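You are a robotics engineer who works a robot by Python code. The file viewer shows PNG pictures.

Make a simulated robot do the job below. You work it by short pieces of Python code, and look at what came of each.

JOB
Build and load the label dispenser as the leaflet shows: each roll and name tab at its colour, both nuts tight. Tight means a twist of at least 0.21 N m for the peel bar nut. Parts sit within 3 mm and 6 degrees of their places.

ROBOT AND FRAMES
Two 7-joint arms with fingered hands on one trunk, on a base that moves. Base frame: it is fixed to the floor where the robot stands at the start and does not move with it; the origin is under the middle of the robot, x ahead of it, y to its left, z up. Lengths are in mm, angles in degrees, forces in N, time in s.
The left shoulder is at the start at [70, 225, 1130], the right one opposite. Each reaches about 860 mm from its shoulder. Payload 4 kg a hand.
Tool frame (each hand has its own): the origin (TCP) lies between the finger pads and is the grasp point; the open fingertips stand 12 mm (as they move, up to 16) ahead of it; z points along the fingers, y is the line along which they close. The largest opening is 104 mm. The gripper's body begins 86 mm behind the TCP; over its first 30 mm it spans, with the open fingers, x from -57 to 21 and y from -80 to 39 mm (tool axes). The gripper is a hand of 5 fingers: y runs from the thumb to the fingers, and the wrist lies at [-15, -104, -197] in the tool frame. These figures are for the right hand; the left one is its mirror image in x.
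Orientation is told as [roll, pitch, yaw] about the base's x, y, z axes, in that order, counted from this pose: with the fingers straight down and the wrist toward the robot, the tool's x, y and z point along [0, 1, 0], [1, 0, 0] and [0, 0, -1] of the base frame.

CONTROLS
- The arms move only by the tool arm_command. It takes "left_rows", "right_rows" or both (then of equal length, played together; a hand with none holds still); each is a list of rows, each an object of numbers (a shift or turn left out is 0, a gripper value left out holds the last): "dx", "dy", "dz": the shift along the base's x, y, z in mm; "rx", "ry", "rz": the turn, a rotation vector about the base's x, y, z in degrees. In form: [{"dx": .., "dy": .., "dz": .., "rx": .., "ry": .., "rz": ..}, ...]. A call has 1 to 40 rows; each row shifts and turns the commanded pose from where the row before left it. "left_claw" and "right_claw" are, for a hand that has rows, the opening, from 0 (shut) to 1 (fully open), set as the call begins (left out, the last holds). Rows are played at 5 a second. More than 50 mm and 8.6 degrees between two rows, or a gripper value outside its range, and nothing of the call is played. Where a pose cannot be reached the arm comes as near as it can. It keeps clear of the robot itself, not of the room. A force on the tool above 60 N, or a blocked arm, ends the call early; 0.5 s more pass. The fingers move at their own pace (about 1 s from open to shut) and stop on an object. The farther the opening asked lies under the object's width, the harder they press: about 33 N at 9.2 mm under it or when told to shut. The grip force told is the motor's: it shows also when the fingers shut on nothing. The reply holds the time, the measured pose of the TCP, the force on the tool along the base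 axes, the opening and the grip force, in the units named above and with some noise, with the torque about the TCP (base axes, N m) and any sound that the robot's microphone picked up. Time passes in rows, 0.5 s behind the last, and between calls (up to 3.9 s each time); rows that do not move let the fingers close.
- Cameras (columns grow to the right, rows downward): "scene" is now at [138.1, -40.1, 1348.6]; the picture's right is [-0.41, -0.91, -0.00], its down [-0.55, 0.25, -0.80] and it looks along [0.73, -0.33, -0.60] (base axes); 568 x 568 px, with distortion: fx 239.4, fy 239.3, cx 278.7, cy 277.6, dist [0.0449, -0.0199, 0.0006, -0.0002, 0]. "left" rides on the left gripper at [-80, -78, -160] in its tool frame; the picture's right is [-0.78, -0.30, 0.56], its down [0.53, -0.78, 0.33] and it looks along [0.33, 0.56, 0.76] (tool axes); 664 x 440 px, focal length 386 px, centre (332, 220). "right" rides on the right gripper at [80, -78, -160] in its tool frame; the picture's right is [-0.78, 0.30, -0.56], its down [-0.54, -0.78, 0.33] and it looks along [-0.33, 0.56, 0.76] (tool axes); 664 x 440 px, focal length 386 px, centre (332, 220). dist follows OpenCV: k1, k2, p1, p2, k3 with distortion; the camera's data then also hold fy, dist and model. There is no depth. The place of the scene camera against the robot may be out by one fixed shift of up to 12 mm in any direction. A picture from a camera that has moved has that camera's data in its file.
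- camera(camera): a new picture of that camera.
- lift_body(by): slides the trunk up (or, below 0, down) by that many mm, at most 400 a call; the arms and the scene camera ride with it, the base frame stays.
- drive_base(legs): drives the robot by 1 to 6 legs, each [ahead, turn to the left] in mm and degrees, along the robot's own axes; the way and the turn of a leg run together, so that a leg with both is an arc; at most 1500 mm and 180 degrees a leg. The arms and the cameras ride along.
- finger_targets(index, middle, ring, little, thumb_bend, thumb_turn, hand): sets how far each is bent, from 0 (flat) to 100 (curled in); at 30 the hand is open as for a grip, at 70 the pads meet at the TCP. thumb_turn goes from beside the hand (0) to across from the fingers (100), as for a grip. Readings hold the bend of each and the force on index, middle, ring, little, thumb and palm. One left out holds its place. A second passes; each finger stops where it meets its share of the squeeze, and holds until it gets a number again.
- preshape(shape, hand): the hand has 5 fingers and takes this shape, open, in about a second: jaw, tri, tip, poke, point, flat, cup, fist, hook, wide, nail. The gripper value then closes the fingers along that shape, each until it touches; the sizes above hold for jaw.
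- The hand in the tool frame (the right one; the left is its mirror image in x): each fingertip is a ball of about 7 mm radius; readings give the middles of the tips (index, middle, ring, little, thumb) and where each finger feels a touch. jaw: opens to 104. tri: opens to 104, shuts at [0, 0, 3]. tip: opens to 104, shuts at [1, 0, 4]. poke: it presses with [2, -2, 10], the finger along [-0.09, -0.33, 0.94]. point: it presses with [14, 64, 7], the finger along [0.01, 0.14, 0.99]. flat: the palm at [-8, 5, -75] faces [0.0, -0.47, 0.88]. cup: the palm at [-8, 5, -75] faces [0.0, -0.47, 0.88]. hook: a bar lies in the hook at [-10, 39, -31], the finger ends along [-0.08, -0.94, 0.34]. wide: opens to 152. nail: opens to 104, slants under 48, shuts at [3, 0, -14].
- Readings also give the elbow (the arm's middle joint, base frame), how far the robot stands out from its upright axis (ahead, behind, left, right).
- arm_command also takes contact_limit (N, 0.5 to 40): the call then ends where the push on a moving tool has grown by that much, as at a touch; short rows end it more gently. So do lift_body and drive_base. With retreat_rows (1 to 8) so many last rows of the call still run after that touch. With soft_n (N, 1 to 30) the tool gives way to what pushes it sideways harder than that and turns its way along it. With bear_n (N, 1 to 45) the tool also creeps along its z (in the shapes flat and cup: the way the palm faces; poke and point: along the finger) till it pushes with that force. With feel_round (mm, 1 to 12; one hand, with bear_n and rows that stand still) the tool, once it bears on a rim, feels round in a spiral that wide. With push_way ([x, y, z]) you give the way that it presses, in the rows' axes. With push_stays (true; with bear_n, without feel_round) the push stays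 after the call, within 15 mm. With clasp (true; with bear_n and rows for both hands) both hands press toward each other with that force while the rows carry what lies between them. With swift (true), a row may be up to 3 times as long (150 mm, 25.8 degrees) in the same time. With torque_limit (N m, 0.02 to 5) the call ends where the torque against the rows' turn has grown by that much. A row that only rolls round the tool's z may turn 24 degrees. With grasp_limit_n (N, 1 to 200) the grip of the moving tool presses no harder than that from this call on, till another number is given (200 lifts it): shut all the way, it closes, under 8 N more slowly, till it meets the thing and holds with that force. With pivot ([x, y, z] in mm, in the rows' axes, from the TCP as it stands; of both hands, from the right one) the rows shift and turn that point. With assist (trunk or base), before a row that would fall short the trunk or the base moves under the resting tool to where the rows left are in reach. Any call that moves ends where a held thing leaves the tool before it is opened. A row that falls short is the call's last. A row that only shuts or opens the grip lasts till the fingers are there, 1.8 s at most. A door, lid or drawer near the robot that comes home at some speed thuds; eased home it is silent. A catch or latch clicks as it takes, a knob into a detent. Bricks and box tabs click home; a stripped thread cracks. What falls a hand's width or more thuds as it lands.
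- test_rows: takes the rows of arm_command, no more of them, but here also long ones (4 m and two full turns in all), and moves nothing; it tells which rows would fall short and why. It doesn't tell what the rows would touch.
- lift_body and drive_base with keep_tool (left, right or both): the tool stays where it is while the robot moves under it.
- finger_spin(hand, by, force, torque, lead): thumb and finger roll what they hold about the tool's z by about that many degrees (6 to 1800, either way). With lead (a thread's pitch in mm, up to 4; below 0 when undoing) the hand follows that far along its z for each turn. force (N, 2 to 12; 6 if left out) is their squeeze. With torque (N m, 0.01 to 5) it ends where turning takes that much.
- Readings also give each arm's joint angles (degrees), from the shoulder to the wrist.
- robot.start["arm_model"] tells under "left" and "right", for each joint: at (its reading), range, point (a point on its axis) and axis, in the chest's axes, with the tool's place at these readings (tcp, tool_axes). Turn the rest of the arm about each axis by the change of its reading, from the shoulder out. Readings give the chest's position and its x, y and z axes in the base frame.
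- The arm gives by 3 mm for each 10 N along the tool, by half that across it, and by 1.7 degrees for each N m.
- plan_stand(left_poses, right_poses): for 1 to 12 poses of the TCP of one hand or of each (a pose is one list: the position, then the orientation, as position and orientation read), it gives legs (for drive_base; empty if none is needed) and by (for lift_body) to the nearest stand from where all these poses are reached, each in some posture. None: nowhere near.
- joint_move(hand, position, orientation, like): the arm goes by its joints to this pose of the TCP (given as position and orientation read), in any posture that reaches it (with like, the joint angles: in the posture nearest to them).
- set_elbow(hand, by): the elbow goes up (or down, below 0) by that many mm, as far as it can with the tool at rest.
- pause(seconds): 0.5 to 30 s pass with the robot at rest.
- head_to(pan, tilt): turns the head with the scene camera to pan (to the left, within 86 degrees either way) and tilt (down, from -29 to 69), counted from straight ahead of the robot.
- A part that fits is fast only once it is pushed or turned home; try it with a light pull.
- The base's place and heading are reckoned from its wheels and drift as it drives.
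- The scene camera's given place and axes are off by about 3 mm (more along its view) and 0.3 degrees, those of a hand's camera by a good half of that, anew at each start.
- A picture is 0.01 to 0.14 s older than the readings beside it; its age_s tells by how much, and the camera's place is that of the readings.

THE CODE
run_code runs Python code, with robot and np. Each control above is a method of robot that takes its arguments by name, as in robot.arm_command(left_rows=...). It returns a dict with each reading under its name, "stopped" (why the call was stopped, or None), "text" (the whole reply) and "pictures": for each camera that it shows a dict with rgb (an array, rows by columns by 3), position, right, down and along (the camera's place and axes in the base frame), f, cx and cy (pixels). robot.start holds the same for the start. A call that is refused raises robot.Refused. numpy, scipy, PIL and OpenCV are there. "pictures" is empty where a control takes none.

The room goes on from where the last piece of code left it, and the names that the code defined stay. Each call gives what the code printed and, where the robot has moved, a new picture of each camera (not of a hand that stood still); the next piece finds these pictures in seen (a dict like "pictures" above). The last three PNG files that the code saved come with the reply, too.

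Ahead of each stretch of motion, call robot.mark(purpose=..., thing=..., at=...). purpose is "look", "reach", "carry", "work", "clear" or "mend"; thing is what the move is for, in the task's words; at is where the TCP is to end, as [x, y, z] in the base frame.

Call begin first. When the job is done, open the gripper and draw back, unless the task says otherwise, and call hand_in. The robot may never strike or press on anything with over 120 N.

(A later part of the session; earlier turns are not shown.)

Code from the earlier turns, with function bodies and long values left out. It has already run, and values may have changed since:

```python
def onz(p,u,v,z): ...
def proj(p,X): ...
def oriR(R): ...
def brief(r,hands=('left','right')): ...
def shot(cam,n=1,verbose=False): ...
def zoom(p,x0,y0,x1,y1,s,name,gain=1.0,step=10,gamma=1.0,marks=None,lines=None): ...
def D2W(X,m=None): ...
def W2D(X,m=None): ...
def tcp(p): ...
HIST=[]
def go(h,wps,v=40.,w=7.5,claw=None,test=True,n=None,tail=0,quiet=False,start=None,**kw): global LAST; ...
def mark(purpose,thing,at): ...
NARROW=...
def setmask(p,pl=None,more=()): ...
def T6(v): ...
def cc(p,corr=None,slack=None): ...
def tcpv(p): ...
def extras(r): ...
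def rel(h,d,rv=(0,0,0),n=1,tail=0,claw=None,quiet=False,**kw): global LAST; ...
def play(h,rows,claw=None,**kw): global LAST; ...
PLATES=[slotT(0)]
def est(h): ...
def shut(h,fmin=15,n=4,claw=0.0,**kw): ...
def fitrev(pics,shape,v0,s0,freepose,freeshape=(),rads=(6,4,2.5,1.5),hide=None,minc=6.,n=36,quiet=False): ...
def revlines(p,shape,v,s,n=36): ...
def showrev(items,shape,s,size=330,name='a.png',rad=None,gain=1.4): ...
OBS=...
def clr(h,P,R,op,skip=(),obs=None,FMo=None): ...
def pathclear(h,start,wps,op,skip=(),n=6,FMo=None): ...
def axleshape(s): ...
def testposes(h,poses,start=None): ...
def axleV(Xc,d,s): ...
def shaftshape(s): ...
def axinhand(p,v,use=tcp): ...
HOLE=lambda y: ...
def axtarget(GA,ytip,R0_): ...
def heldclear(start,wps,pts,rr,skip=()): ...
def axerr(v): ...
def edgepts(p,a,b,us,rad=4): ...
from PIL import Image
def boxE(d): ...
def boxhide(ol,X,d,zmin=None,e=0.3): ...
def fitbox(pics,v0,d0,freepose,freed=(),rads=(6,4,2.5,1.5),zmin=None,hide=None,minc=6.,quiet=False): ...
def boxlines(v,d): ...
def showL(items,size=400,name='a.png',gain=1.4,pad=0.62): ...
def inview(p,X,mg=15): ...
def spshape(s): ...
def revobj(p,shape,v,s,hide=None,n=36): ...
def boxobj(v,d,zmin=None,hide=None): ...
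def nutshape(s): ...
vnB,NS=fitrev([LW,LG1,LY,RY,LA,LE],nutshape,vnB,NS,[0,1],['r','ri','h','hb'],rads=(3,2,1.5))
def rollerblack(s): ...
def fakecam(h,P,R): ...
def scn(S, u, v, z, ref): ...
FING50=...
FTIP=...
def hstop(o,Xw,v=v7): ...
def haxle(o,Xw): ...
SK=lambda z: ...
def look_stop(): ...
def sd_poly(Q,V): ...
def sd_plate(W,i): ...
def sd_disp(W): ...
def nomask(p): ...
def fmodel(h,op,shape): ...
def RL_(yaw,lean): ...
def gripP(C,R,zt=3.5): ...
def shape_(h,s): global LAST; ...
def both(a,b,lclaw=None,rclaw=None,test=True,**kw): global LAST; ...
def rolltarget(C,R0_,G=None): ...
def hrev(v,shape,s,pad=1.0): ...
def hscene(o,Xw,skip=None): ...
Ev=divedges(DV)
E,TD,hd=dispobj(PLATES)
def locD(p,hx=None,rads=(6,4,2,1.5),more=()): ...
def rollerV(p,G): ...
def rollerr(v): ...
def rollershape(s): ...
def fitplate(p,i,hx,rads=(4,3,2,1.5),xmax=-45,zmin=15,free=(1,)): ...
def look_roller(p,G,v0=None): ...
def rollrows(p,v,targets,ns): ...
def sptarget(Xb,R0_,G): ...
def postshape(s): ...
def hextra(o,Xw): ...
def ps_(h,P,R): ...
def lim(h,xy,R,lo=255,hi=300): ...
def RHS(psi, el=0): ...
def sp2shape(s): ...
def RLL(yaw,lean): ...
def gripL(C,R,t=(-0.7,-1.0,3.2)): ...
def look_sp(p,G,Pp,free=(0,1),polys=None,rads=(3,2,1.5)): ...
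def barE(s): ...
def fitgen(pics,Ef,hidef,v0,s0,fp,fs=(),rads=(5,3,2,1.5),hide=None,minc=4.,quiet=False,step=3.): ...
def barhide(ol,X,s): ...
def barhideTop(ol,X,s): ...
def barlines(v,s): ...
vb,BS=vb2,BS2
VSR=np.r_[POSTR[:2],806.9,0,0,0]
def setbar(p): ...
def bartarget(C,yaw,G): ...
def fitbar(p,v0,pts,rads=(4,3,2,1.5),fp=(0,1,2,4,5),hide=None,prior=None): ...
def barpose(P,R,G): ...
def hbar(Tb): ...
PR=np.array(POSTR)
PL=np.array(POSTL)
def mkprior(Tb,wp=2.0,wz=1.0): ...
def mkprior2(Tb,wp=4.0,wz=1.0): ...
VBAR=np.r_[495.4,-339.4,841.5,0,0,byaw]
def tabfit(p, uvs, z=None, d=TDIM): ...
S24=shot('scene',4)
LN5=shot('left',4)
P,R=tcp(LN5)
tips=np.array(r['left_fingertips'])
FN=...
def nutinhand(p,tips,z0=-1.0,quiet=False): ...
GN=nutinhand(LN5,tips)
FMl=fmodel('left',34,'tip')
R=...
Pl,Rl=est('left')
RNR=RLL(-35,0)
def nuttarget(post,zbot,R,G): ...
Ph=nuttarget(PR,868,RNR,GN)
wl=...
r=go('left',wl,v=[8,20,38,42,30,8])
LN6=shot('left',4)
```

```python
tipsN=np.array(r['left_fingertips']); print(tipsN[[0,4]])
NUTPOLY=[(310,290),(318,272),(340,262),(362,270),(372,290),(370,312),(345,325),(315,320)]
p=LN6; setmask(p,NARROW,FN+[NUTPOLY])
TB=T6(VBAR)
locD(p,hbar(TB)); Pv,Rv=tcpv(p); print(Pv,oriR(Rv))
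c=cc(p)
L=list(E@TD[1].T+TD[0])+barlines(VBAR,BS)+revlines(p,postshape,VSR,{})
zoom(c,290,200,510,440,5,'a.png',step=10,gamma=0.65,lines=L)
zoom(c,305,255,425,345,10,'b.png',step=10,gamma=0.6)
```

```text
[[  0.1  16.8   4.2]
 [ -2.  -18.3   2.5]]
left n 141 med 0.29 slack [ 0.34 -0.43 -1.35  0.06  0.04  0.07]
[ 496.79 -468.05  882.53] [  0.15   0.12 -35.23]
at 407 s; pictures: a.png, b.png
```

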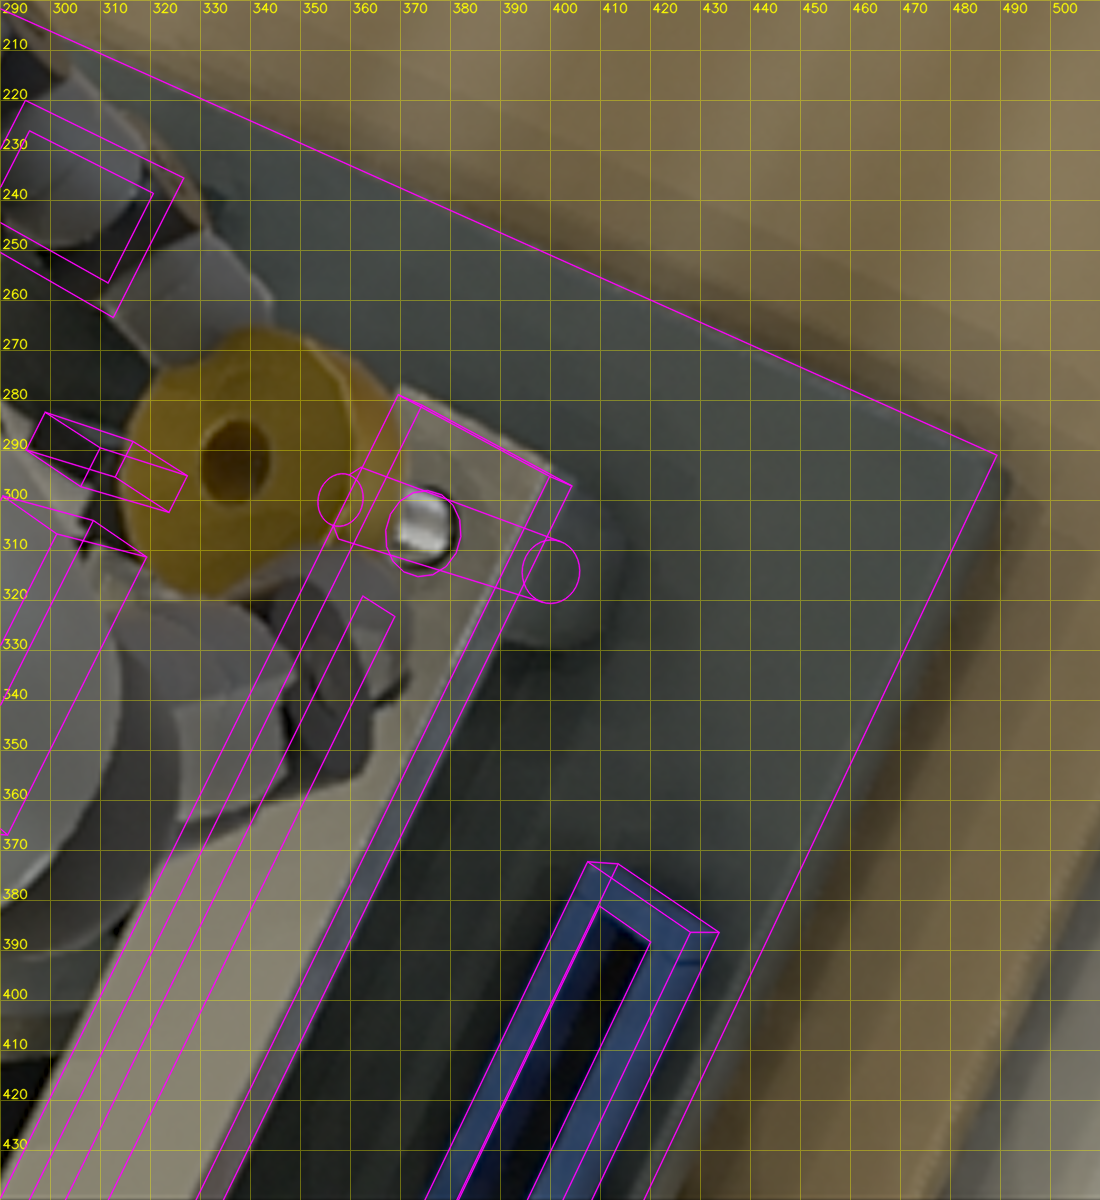

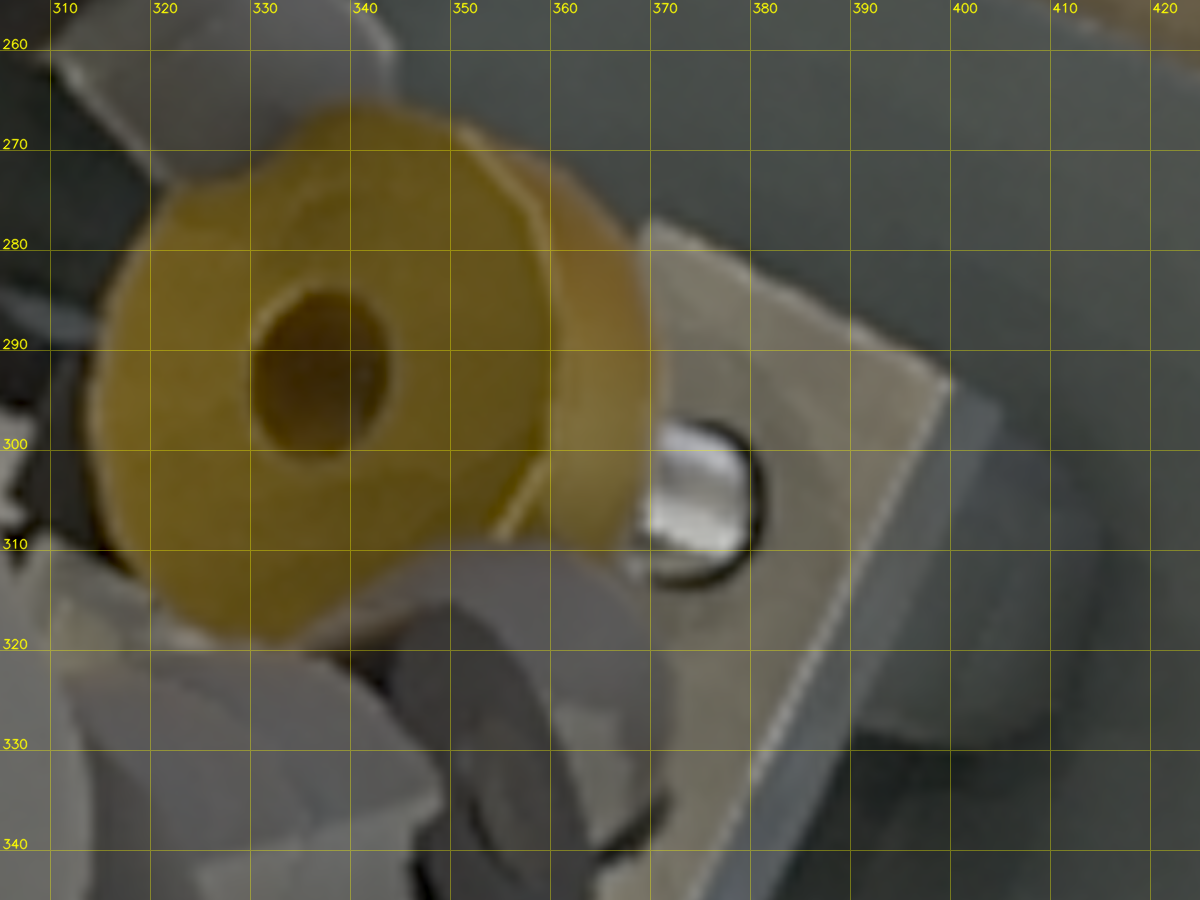

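```python
FN2=[[(300,235),(330,246),(346,262),(338,267),(330,272),(322,275),(308,262)],[(300,320),(333,320),(345,309),(362,309),(371,323),(371,345),(360,362),(300,375)]]
setmask(p,NARROW,FN2)
G=nutinhand(p,tipsN); print(G)
top=Pv+Rv@G; v0=np.r_[top-[0,0,NS['h']],0,0,0]
NS14=dict(NS,r=13.95,ri=4.1)
v,_=fitrev([p],nutshape,v0,NS14,(0,1,3,4),rads=(3,2,1.5))
print('nut bottom',v[:3],'top',T6(v)[0]+T6(v)[1][:,2]*NS['h'],'vertical fit top',top)
for z in (841,842.3): print('post from hole',onz(c,374.3,305.4,z))
showrev([(p,v),(p,v0)],nutshape,NS14,size=600)
```

```text
[-1.33 -0.75 -2.21]
[ 494.75 -468.78  870.57   -0.63    2.54    0.  ] {} sd [0.23 0.17 0.79 0.94] [(64, 0.18)]
nut bottom [ 494.75 -468.78  870.57] top [ 495.37 -468.62  884.72] vertical fit top [ 495.41 -468.71  884.74]
post from hole [ 498.1 -468.   841. ]
post from hole [ 497.39 -468.14  842.3 ]
at 407 s; pictures: a.png
```

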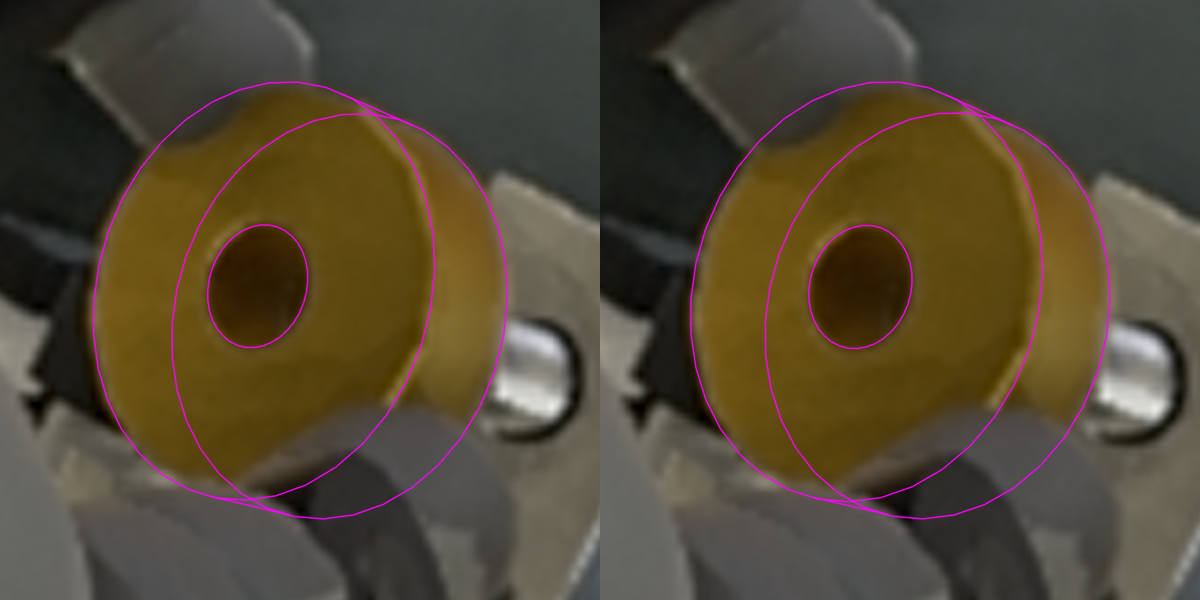

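```python
rows=[{'dx':1.0,'dy':0.3,'dz':-3.0},{'dx':0.5,'dy':0.15,'dz':-2.5}]+[{'dz':-1.5}]*8
r=play('left',rows,contact_limit=2)
def looknut(name,post,tips,polys=FN2,hide=None):
    p=shot('left',4); globals()[name]=p
    setmask(p,NARROW,polys+[NUTPOLY]); locD(p,hbar(TB)); Pv,Rv=tcpv(p)
    setmask(p,NARROW,polys); G=nutinhand(p,tips); top=Pv+Rv@G
    print('tcpv',Pv,oriR(Rv),'G',G,'top-post',top-post,'bottom z over post top',top[2]-NS['h']-post[2])
    zoom(cc(p),295,240,425,365,9,'a.png',step=10,gamma=0.6,marks=[post])
    return Pv,Rv,G
print(np.array(r['left_fingertips'])[[0,4]])
_=looknut('LN7',PR,np.array(r['left_fingertips']))
```

```text
t=409.3 stopped=None base=[111.3, -342.1, 9.4] chest=[113.1, -344.5, 1278.2]
 left: P=[497.6, -467.1, 862.4] o=[0.0, 0.3, -35.1] F=[0.8, 0.3, -0.7] M=[-0.03, -0.02, -0.02] w=23.8 gf=11.5 ff=[10.1, 0.1, 0.1, 0.1, 9.7, 0.1] q=[27.9, -1.4, -72.6, 97.9, 6.7, -75.6, 34.3]
   left_touch : [[-2.3, 12.8, 3.7], None, None, None, [-1.6, -13.6, 2.0]]
[[ -1.   17.3   3.6]
 [ -1.2 -19.6   2.3]]
left n 144 med 0.28 slack [-0.33 -0.01 -0.58  0.04  0.03  0.07]
tcpv [ 498.03 -466.81  864.13] [  0.07   0.14 -35.21] G [-1.85 -1.15 -2.82] top-post [-1.47  0.44  6.25] bottom z over post top -7.916409157166072
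at 409 s; pictures: scene, left, a.png
```

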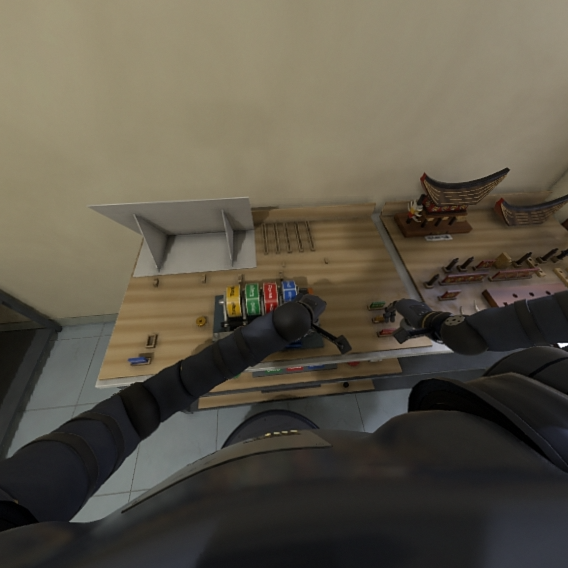

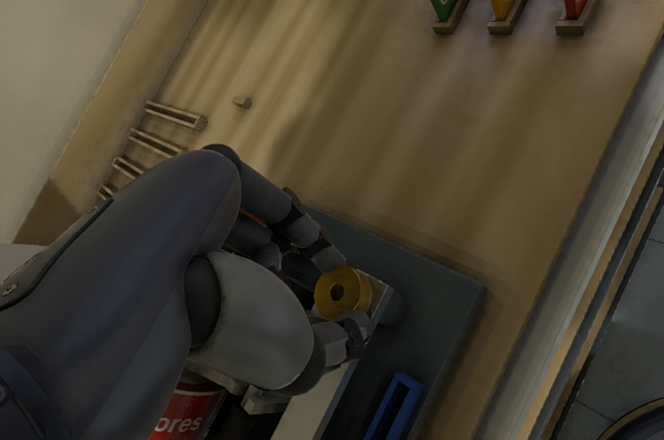

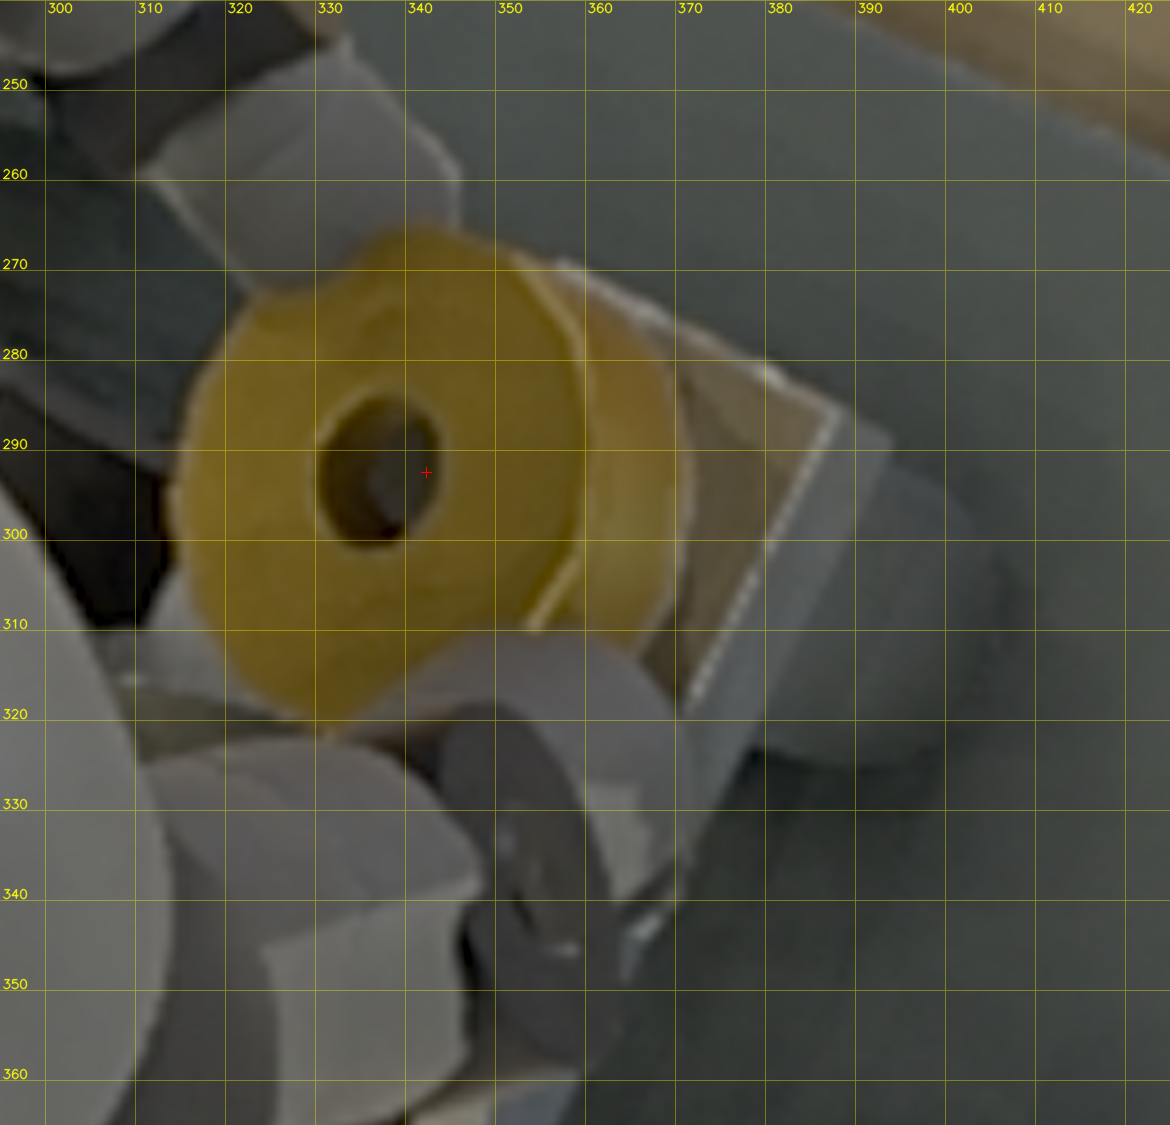

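```python
rows=[{'dz':-1.2}]*10
r=play('left',rows,contact_limit=2)
print(np.array(r['left_fingertips'])[[0,4]])
_=looknut('LN8',PR,np.array(r['left_fingertips']))
```

```text
t=410.6 stopped=stopped in row 4 (left hand): the force on the tool changed by as much as was asked; the commanded pose now lies on the row's line, as far along as the tool got base=[111.3, -342.1, 9.4] chest=[113.3, -344.5, 1278.2]
 left: P=[497.9, -466.4, 860.7] o=[0.0, 0.2, -35.1] F=[-0.7, -0.5, -2.7] M=[0.0, -0.03, -0.01] w=24.1 gf=11.3 ff=[10.0, 0.0, 0.0, 0.0, 9.7, 0.1] q=[27.8, -1.5, -72.7, 97.6, 6.5, -75.3, 34.3]
   left_touch : [[-2.5, 12.9, 4.1], None, None, None, [-1.1, -12.4, 2.2]]
   stopped in row 4 (left hand) : the force on the tool changed by as much as was asked; the commanded pose now lies on the row's line, as far along as the tool got
[[ -1.   17.3   3.6]
 [ -1.2 -19.6   2.3]]
left n 140 med 0.36 slack [-0.28  0.7  -1.16  0.    0.03  0.04]
tcpv [ 498.18 -467.55  861.24] [  0.07   0.05 -35.17] G [-1.38 -1.15 -2.81] top-post [-1.05  0.08  3.34] bottom z over post top -10.824790679956436
at 411 s; pictures: scene, a.png
```

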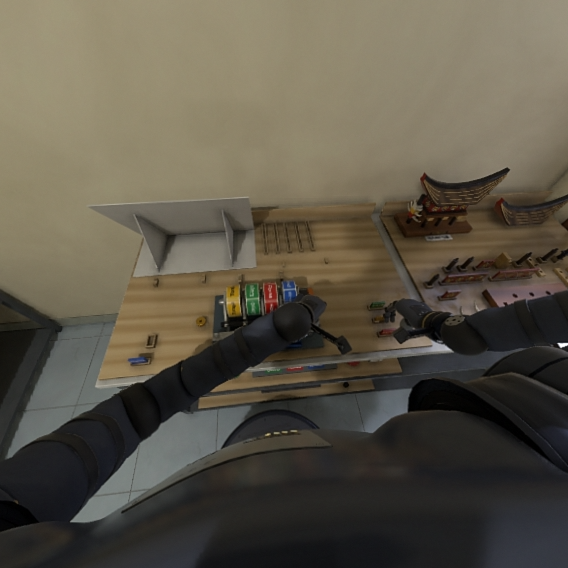

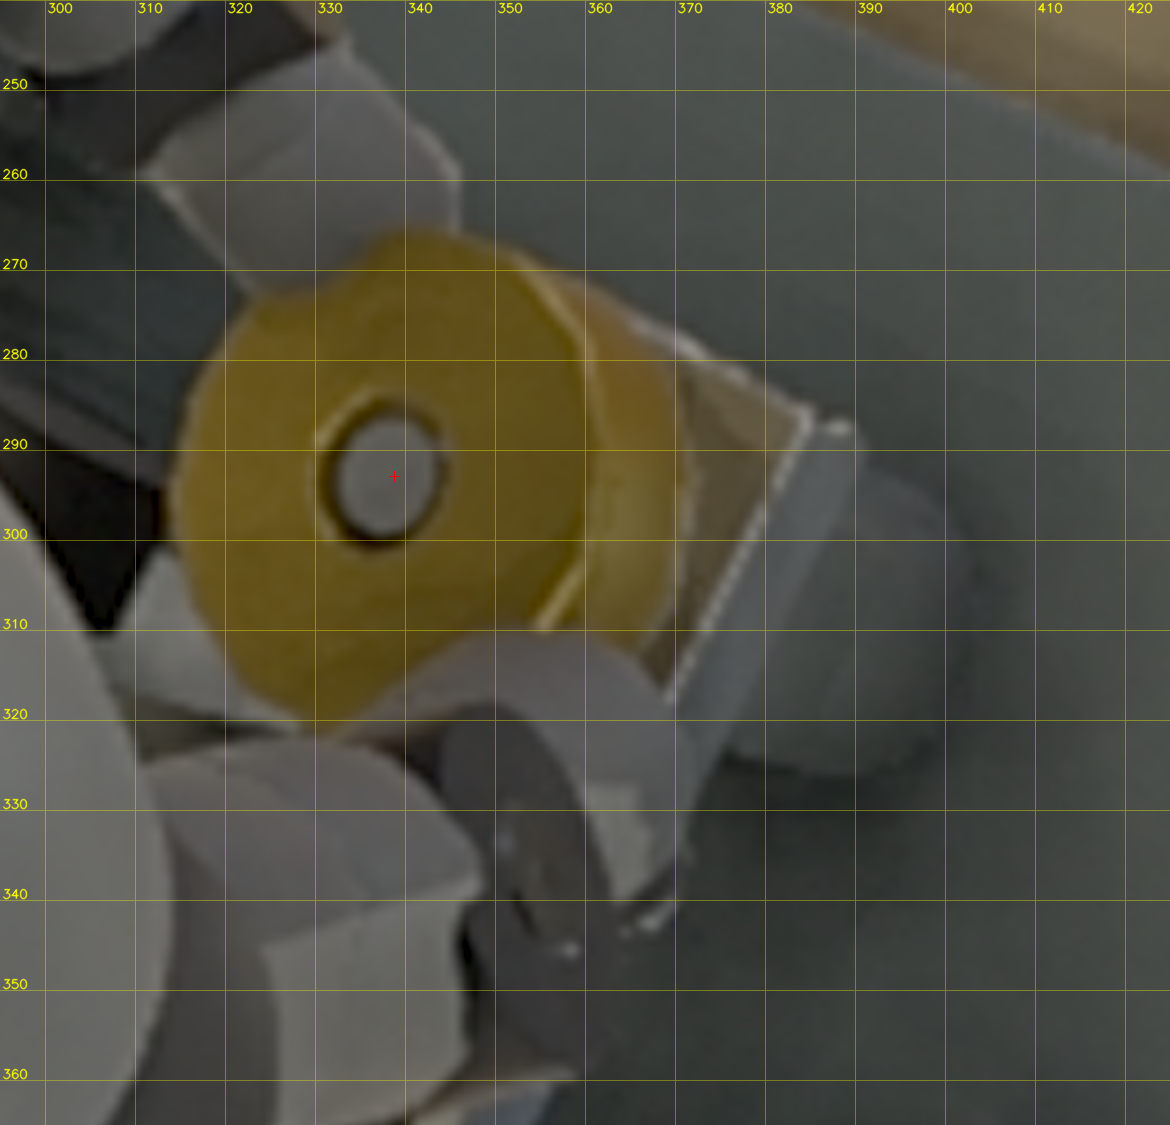

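```python
mark('work','brass nut A on the right post',(498,-467.5,856))
r=robot.finger_spin(hand='left',by=540,force=7,torque=0.28,lead=1.25); LAST=r; HIST.append(r); brief(r,['left']); extras(r); print(r['text'][:400])
def lookn2(name,post):
    p=shot('left',4); globals()[name]=p
    setmask(p,NARROW,FN2+[NUTPOLY]); locD(p,hbar(TB)); Pv,Rv=tcpv(p); print('tcpv',Pv,oriR(Rv))
    setmask(p,NARROW,[[(x,y-3) for x,y in FN2[0]],[(x,y+3) for x,y in FN2[1]]])
    v,_=fitrev([p],nutshape,np.r_[post[:2],Pv[2]-13.2,0,0,0],NS14,(2,),rads=(4,2.5,1.5))
    print('nut top',v[2]+NS['h'])
    zoom(cc(p),295,240,425,365,9,'a.png',step=10,gamma=0.6,marks=[post],lines=revlines(p,nutshape,v,NS14))
    return Pv,Rv,v
_=lookn2('LN9',PR)
```

```text
t=440.8 stopped=None base=[111.3, -342.1, 9.4] chest=[113.1, -344.4, 1278.2]
 left: P=[498.6, -466.1, 859.6] o=[0.0, 0.2, -35.1] F=[0.2, -0.3, -0.3] M=[-0.04, 0.0, -0.03] w=32.7 gf=0.0 ff=[0.0, 0.0, 0.0, 0.1, 0.1, 0.1] q=[27.6, -1.4, -72.7, 97.5, 6.4, -75.1, 34.3]
   fingers rolled : 540.0
   strokes : 15
time_s: 440.8
left_position: [498.6, -466.1, 859.6]
left_orientation: [0.0, 0.2, -35.1]
left_ft_force: [0.2, -0.3, -0.3]
left_moment: [-0.04, 0.0, -0.03]
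left_grip_width: 32.7
left_grip_force: 0.0
left_shape: tip
left_bend: [58.0, 96.0, 97.0, 99.0, 56.0, 100.0]
left_finger forces: [0.0, 0.0, 0.0, 0.1, 0.1, 0.1]
left_fingertips: [[-0.8, 22.0, 4.1], [7.0, -3.2, -51.7], [24.7, -5.7, -59.1], [37.2, -5
left n 144 med 0.33 slack [ 0.28 -0.55 -1.36  0.06  0.04  0.04]
tcpv [ 497.43 -467.14  859.76] [  0.1    0.17 -35.17]
[ 497.5  -468.1   844.67    0.      0.      0.  ] {} sd [0.11] [(58, 0.29)]
nut top 858.837295484088
at 441 s; pictures: scene, left, a.png
```

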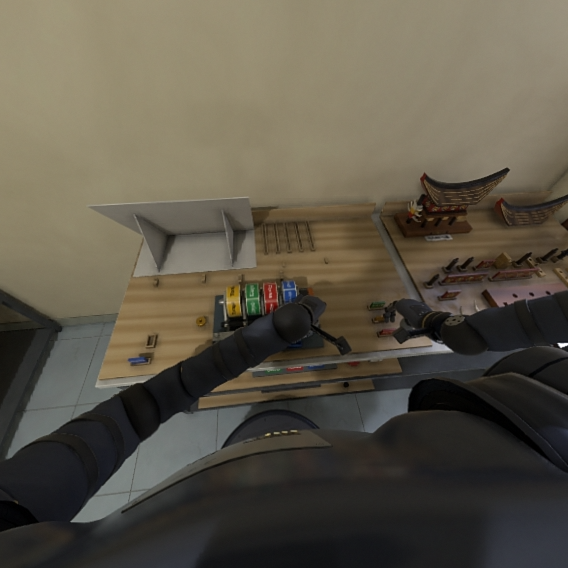

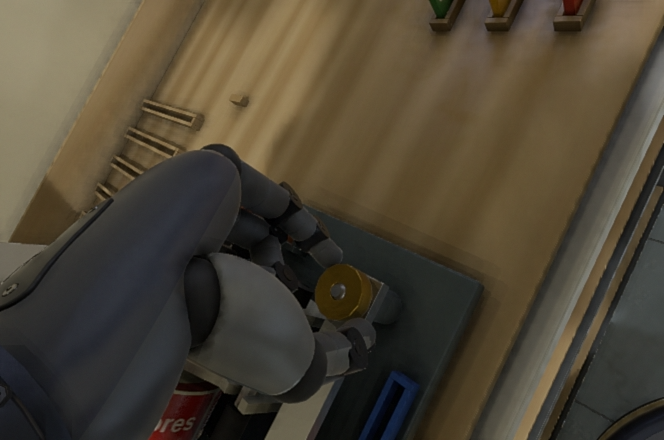

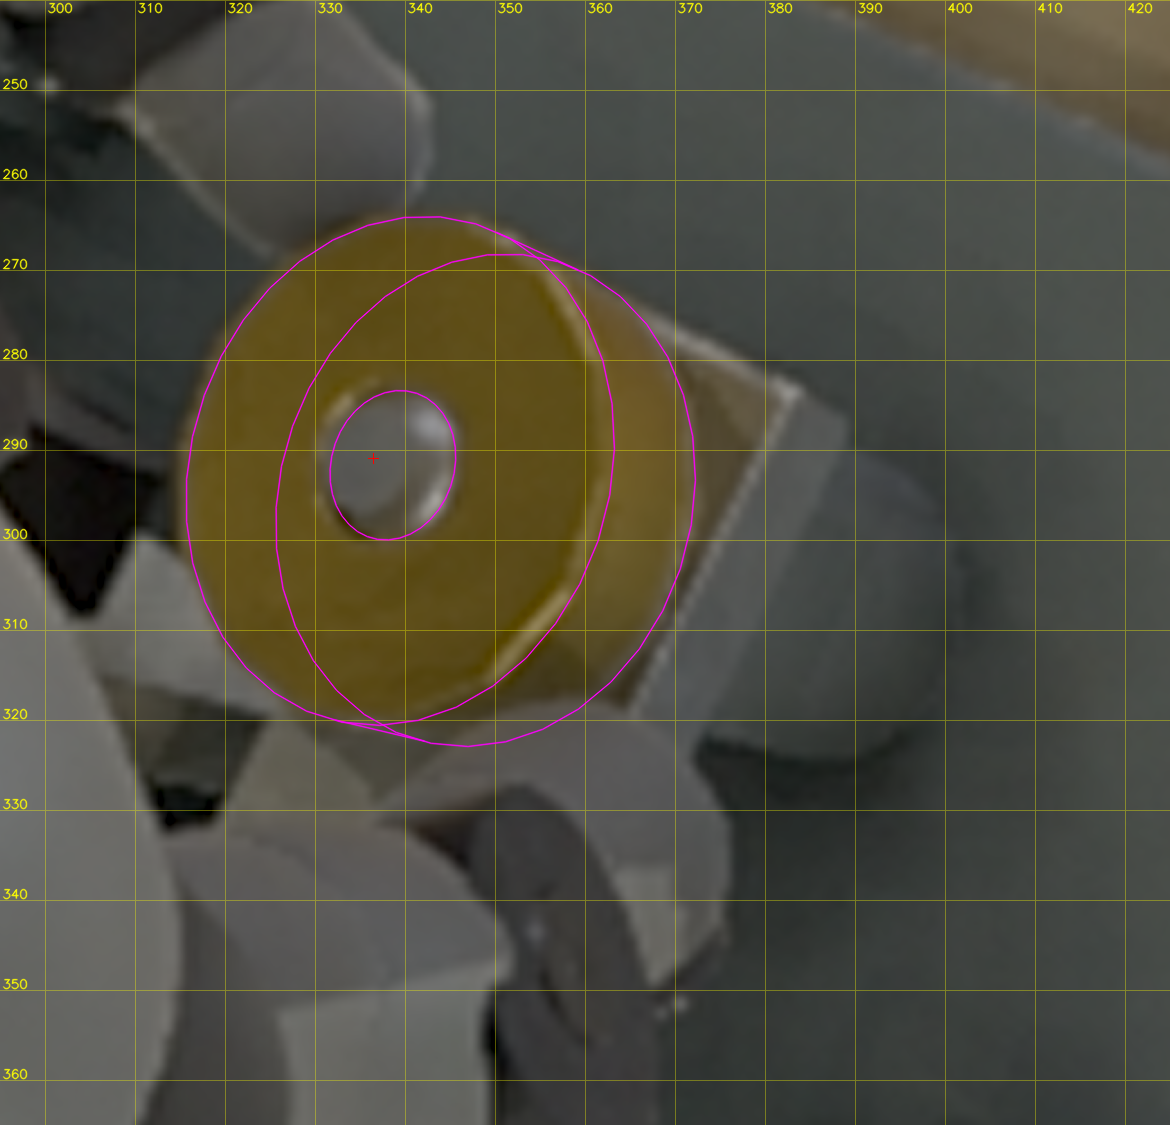

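```python
r=robot.finger_spin(hand='left',by=1080,force=8,torque=0.28,lead=1.25); LAST=r; HIST.append(r); brief(r,['left']); extras(r)
_=lookn2('LNa',PR)
```

```text
t=516.6 stopped=None base=[111.3, -342.1, 9.4] chest=[111.0, -345.1, 1279.1]
 left: P=[490.1, -461.1, 867.4] o=[-0.7, -0.7, -134.9] F=[-11.4, -2.5, 5.1] M=[0.04, -0.02, 0.19] w=52.9 gf=0.0 ff=[0.0, 0.1, 0.0, 0.1, 11.7, 0.1] q=[51.3, -8.5, -76.1, 64.8, 84.3, -81.0, -78.3]
   left_mean force : [-6.26, -1.19, 2.78]
   left_touch : [None, None, None, None, [3.5, -33.9, 9.2]]
   right_mean force : [0.12, 0.01, 0.02]
   fingers rolled : 725.0
   strokes : 19
left n 201 med 0.21 slack [ 0.54  0.21 -0.39  0.03  0.02  0.03]
tcpv [ 489.77 -460.88  867.28] [  -0.63   -0.6  -134.89]
[ 497.5  -468.1   852.13    0.      0.      0.  ] {} sd [0.13] [(22, 0.34)]
nut top 866.3001654696208
at 517 s; pictures: scene, left, a.png
```

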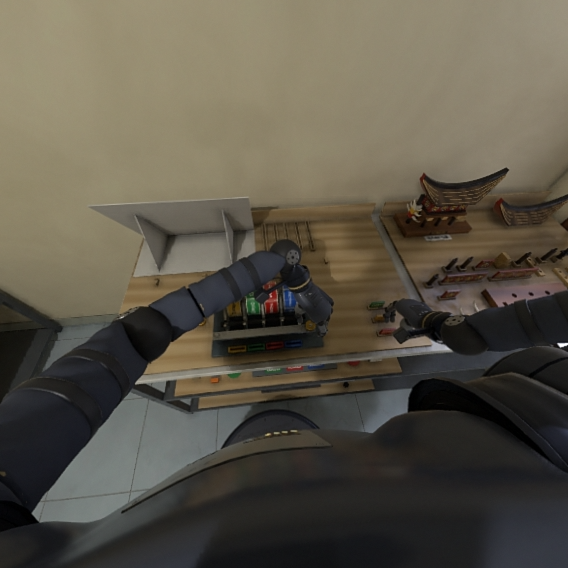

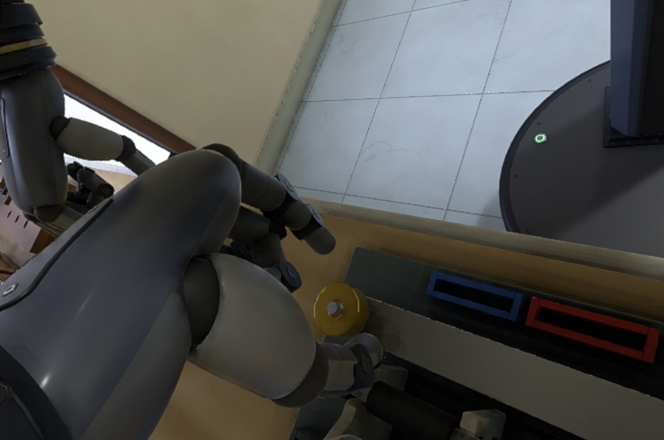

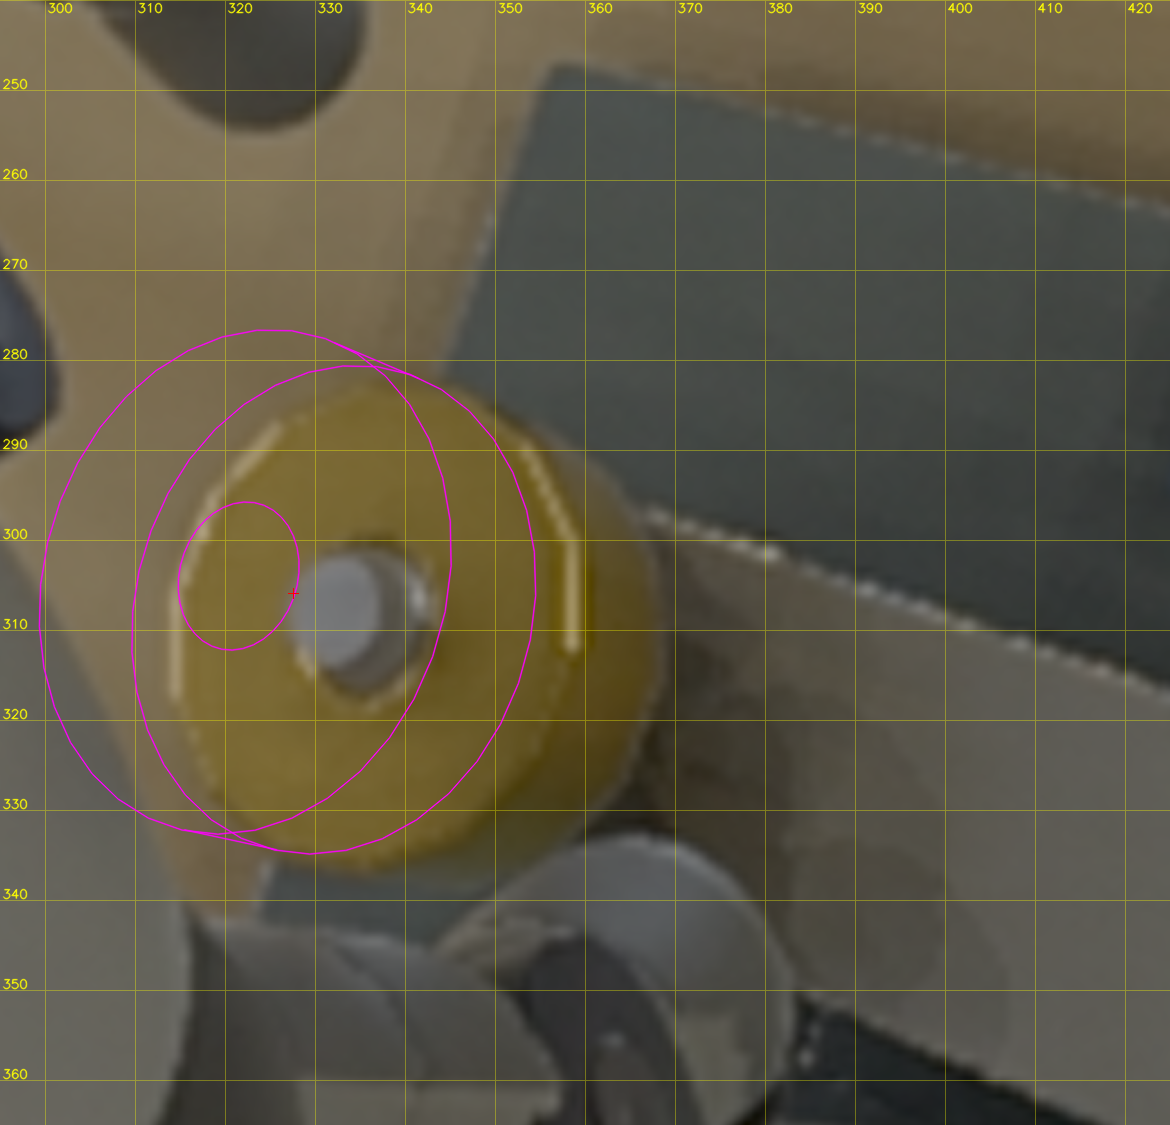

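```python
t=r['text']; print([l for l in t.split('\n') if not l.startswith('right_') and not l.startswith('left_')])
p=LNa; Pv,Rv=tcpv(p)
tp=np.array(r['left_fingertips'])@Rv.T+Pv; print('tips D',W2D(tp)); print('touch D',W2D(Rv@np.array(r['left_touch'][4])+Pv))
c=cc(p)
L=list(E@TD[1].T+TD[0])+barlines(VBAR,BS)+revlines(p,postshape,VSR,{})
for T2 in PLATES: L+=list(Ev@T2[1].T+T2[0])
L=[l for l in L if ((np.atleast_2d(l)-c['position'])@c['along']>30).all()]
zoom(c,280,220,664,440,3.5,'a.png',step=20,gamma=0.65,lines=L)
zoom(c,280,220,664,440,3.5,'b.png',step=0,gamma=0.6)
S26=shot('scene',4); zoom(S26,190,230,350,370,7,'c.png',step=0,gamma=0.75)
```

```text
['time_s: 516.6', 'trunk travel left (down, up): [-774.0, 166.0]', 'robot x, y, heading: [111.3, -342.1, 9.4]', 'stands out: [513.0, 270.0, 308.0, 624.0]', 'chest position: [111.0, -345.1, 1279.1]', 'chest axes: [[0.9876, 0.1567, 0.0021], [-0.1567, 0.9876, 0.0002], [-0.002, -0.0006, 1.0]]', 'head pan, tilt: [-14.0, 55.0]', 'fingers rolled: 725.0', 'strokes: 19']
tips D [[-122.26 -142.56   56.54]
 [ -90.19 -124.86  107.37]
 [ -76.98 -133.89  114.57]
 [ -68.22 -141.66  121.13]
 [ -79.26  -97.99   56.82]]
touch D [-73.22 -99.98  50.82]
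at 517 s; pictures: a.png, b.png, c.png
```

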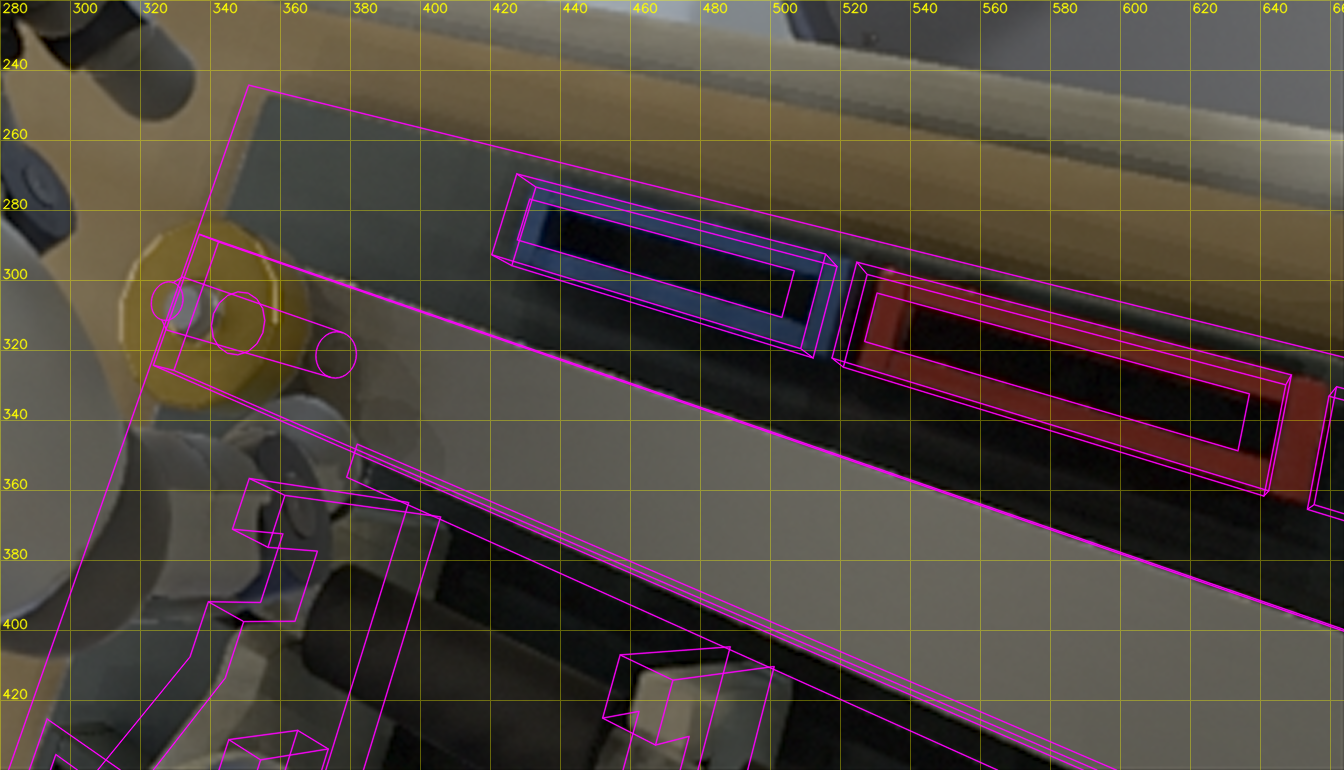

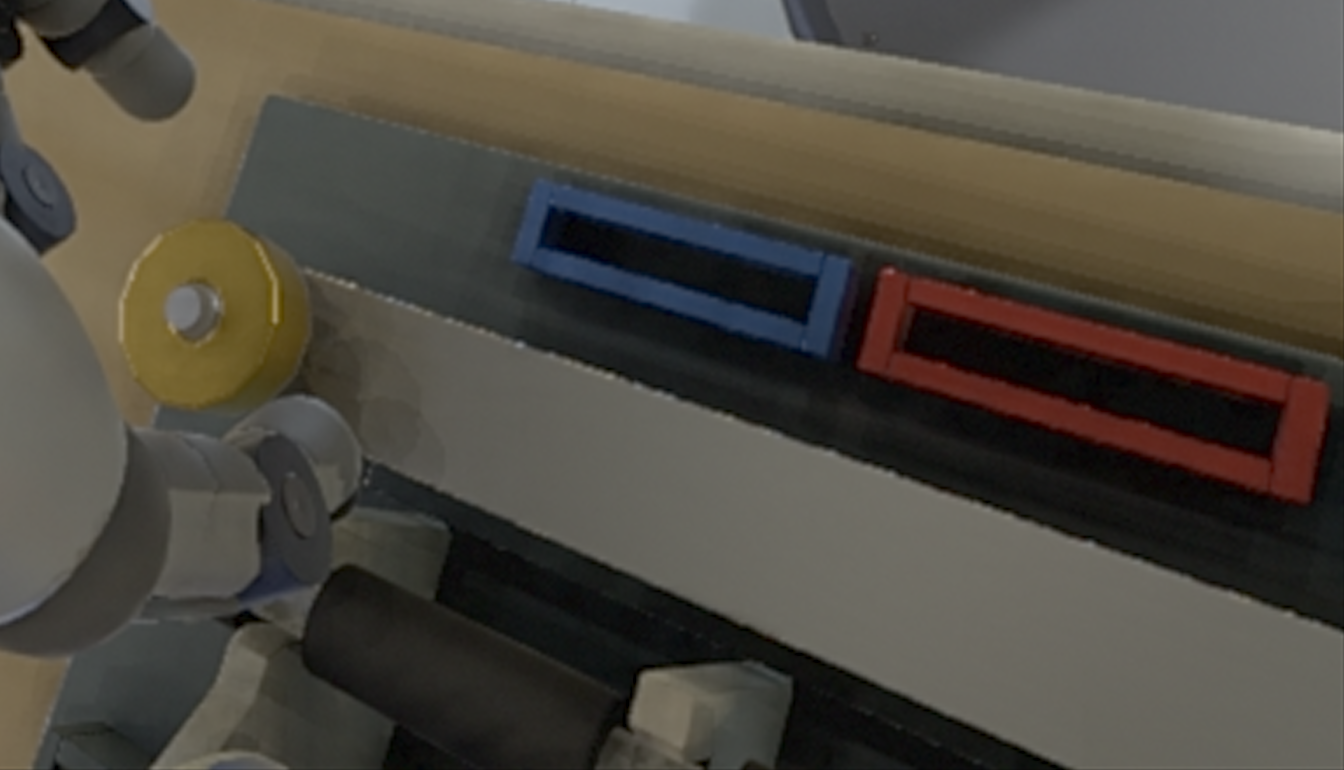

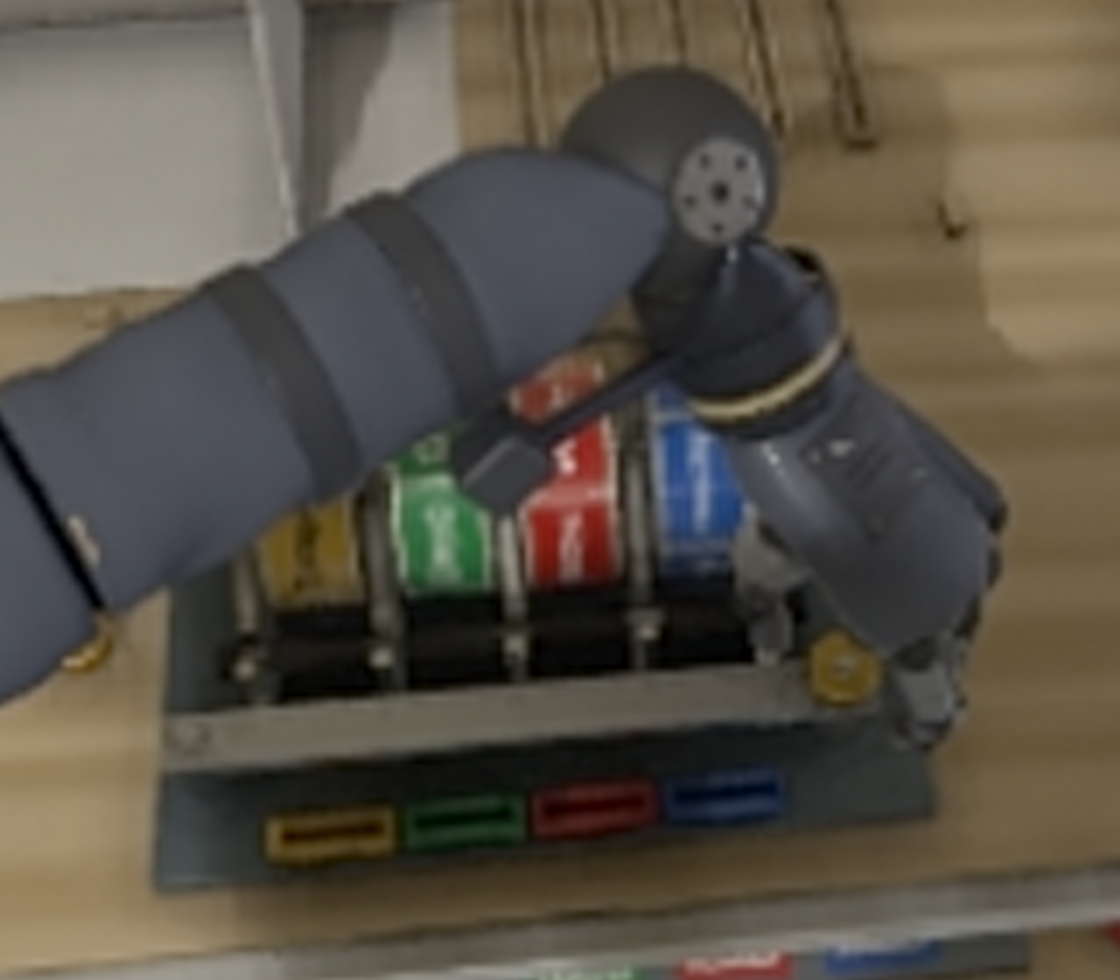

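```python
mark('mend','left hand off the divider prong',(486,-462,880))
r=play('left',[{'dx':-2.5,'dy':-0.6,'dz':2.0},{'dx':-1.5,'dy':-0.5,'dz':4.0},{'dz':6.0}])
LNb=shot('left',4); S27=shot('scene',6)
ims=[zoom(s,190,270,340,370,8,None,step=10,gamma=0.75) for s in (S24,S27)]
Image.fromarray(np.vstack(ims)).save('a.png'); print(S24['position'],S27['position'],proj(S24,D2W([-135,150,0])),proj(S27,D2W([-135,150,0])))
p=LNb; setmask(p,NARROW,FING50); locD(p,hbar(TB),rads=(9,6,4,2,1.5)); print(tcpv(p)[0],tcp(p)[0])
c=cc(p); L=list(E@TD[1].T+TD[0])+barlines(VBAR,BS)+revlines(p,postshape,VSR,{})
for T2 in PLATES: L+=list(Ev@T2[1].T+T2[0])
L=[l for l in L if ((np.atleast_2d(l)-c['position'])@c['along']>30).all()]
zoom(c,280,220,664,440,3.5,'b.png',step=20,gamma=0.65,lines=L)
```

```text
t=517.7 stopped=None base=[111.5, -342.0, 9.4] chest=[113.4, -343.2, 1279.6]
 left: P=[493.3, -459.0, 876.4] o=[-0.6, -0.3, -134.8] F=[0.4, -2.0, 0.8] M=[-0.05, 0.01, 0.01] w=56.5 gf=0.0 ff=[0.0, 0.0, 0.1, 0.0, 0.1, 0.0] q=[55.3, -7.2, -80.5, 66.6, 89.4, -78.2, -76.6]
[ 240.5 -343.9 1467.9] [ 240.5 -344.1 1469.5] [215.55 358.29] [215.67 358.46]
left n 247 med 0.22 slack [-0.59 -0.11  2.96 -0.02 -0.01  0.06]
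[ 492.72 -462.15  876.19] [ 493.   -459.79  878.06]
at 518 s; pictures: scene, left, a.png, b.png
```

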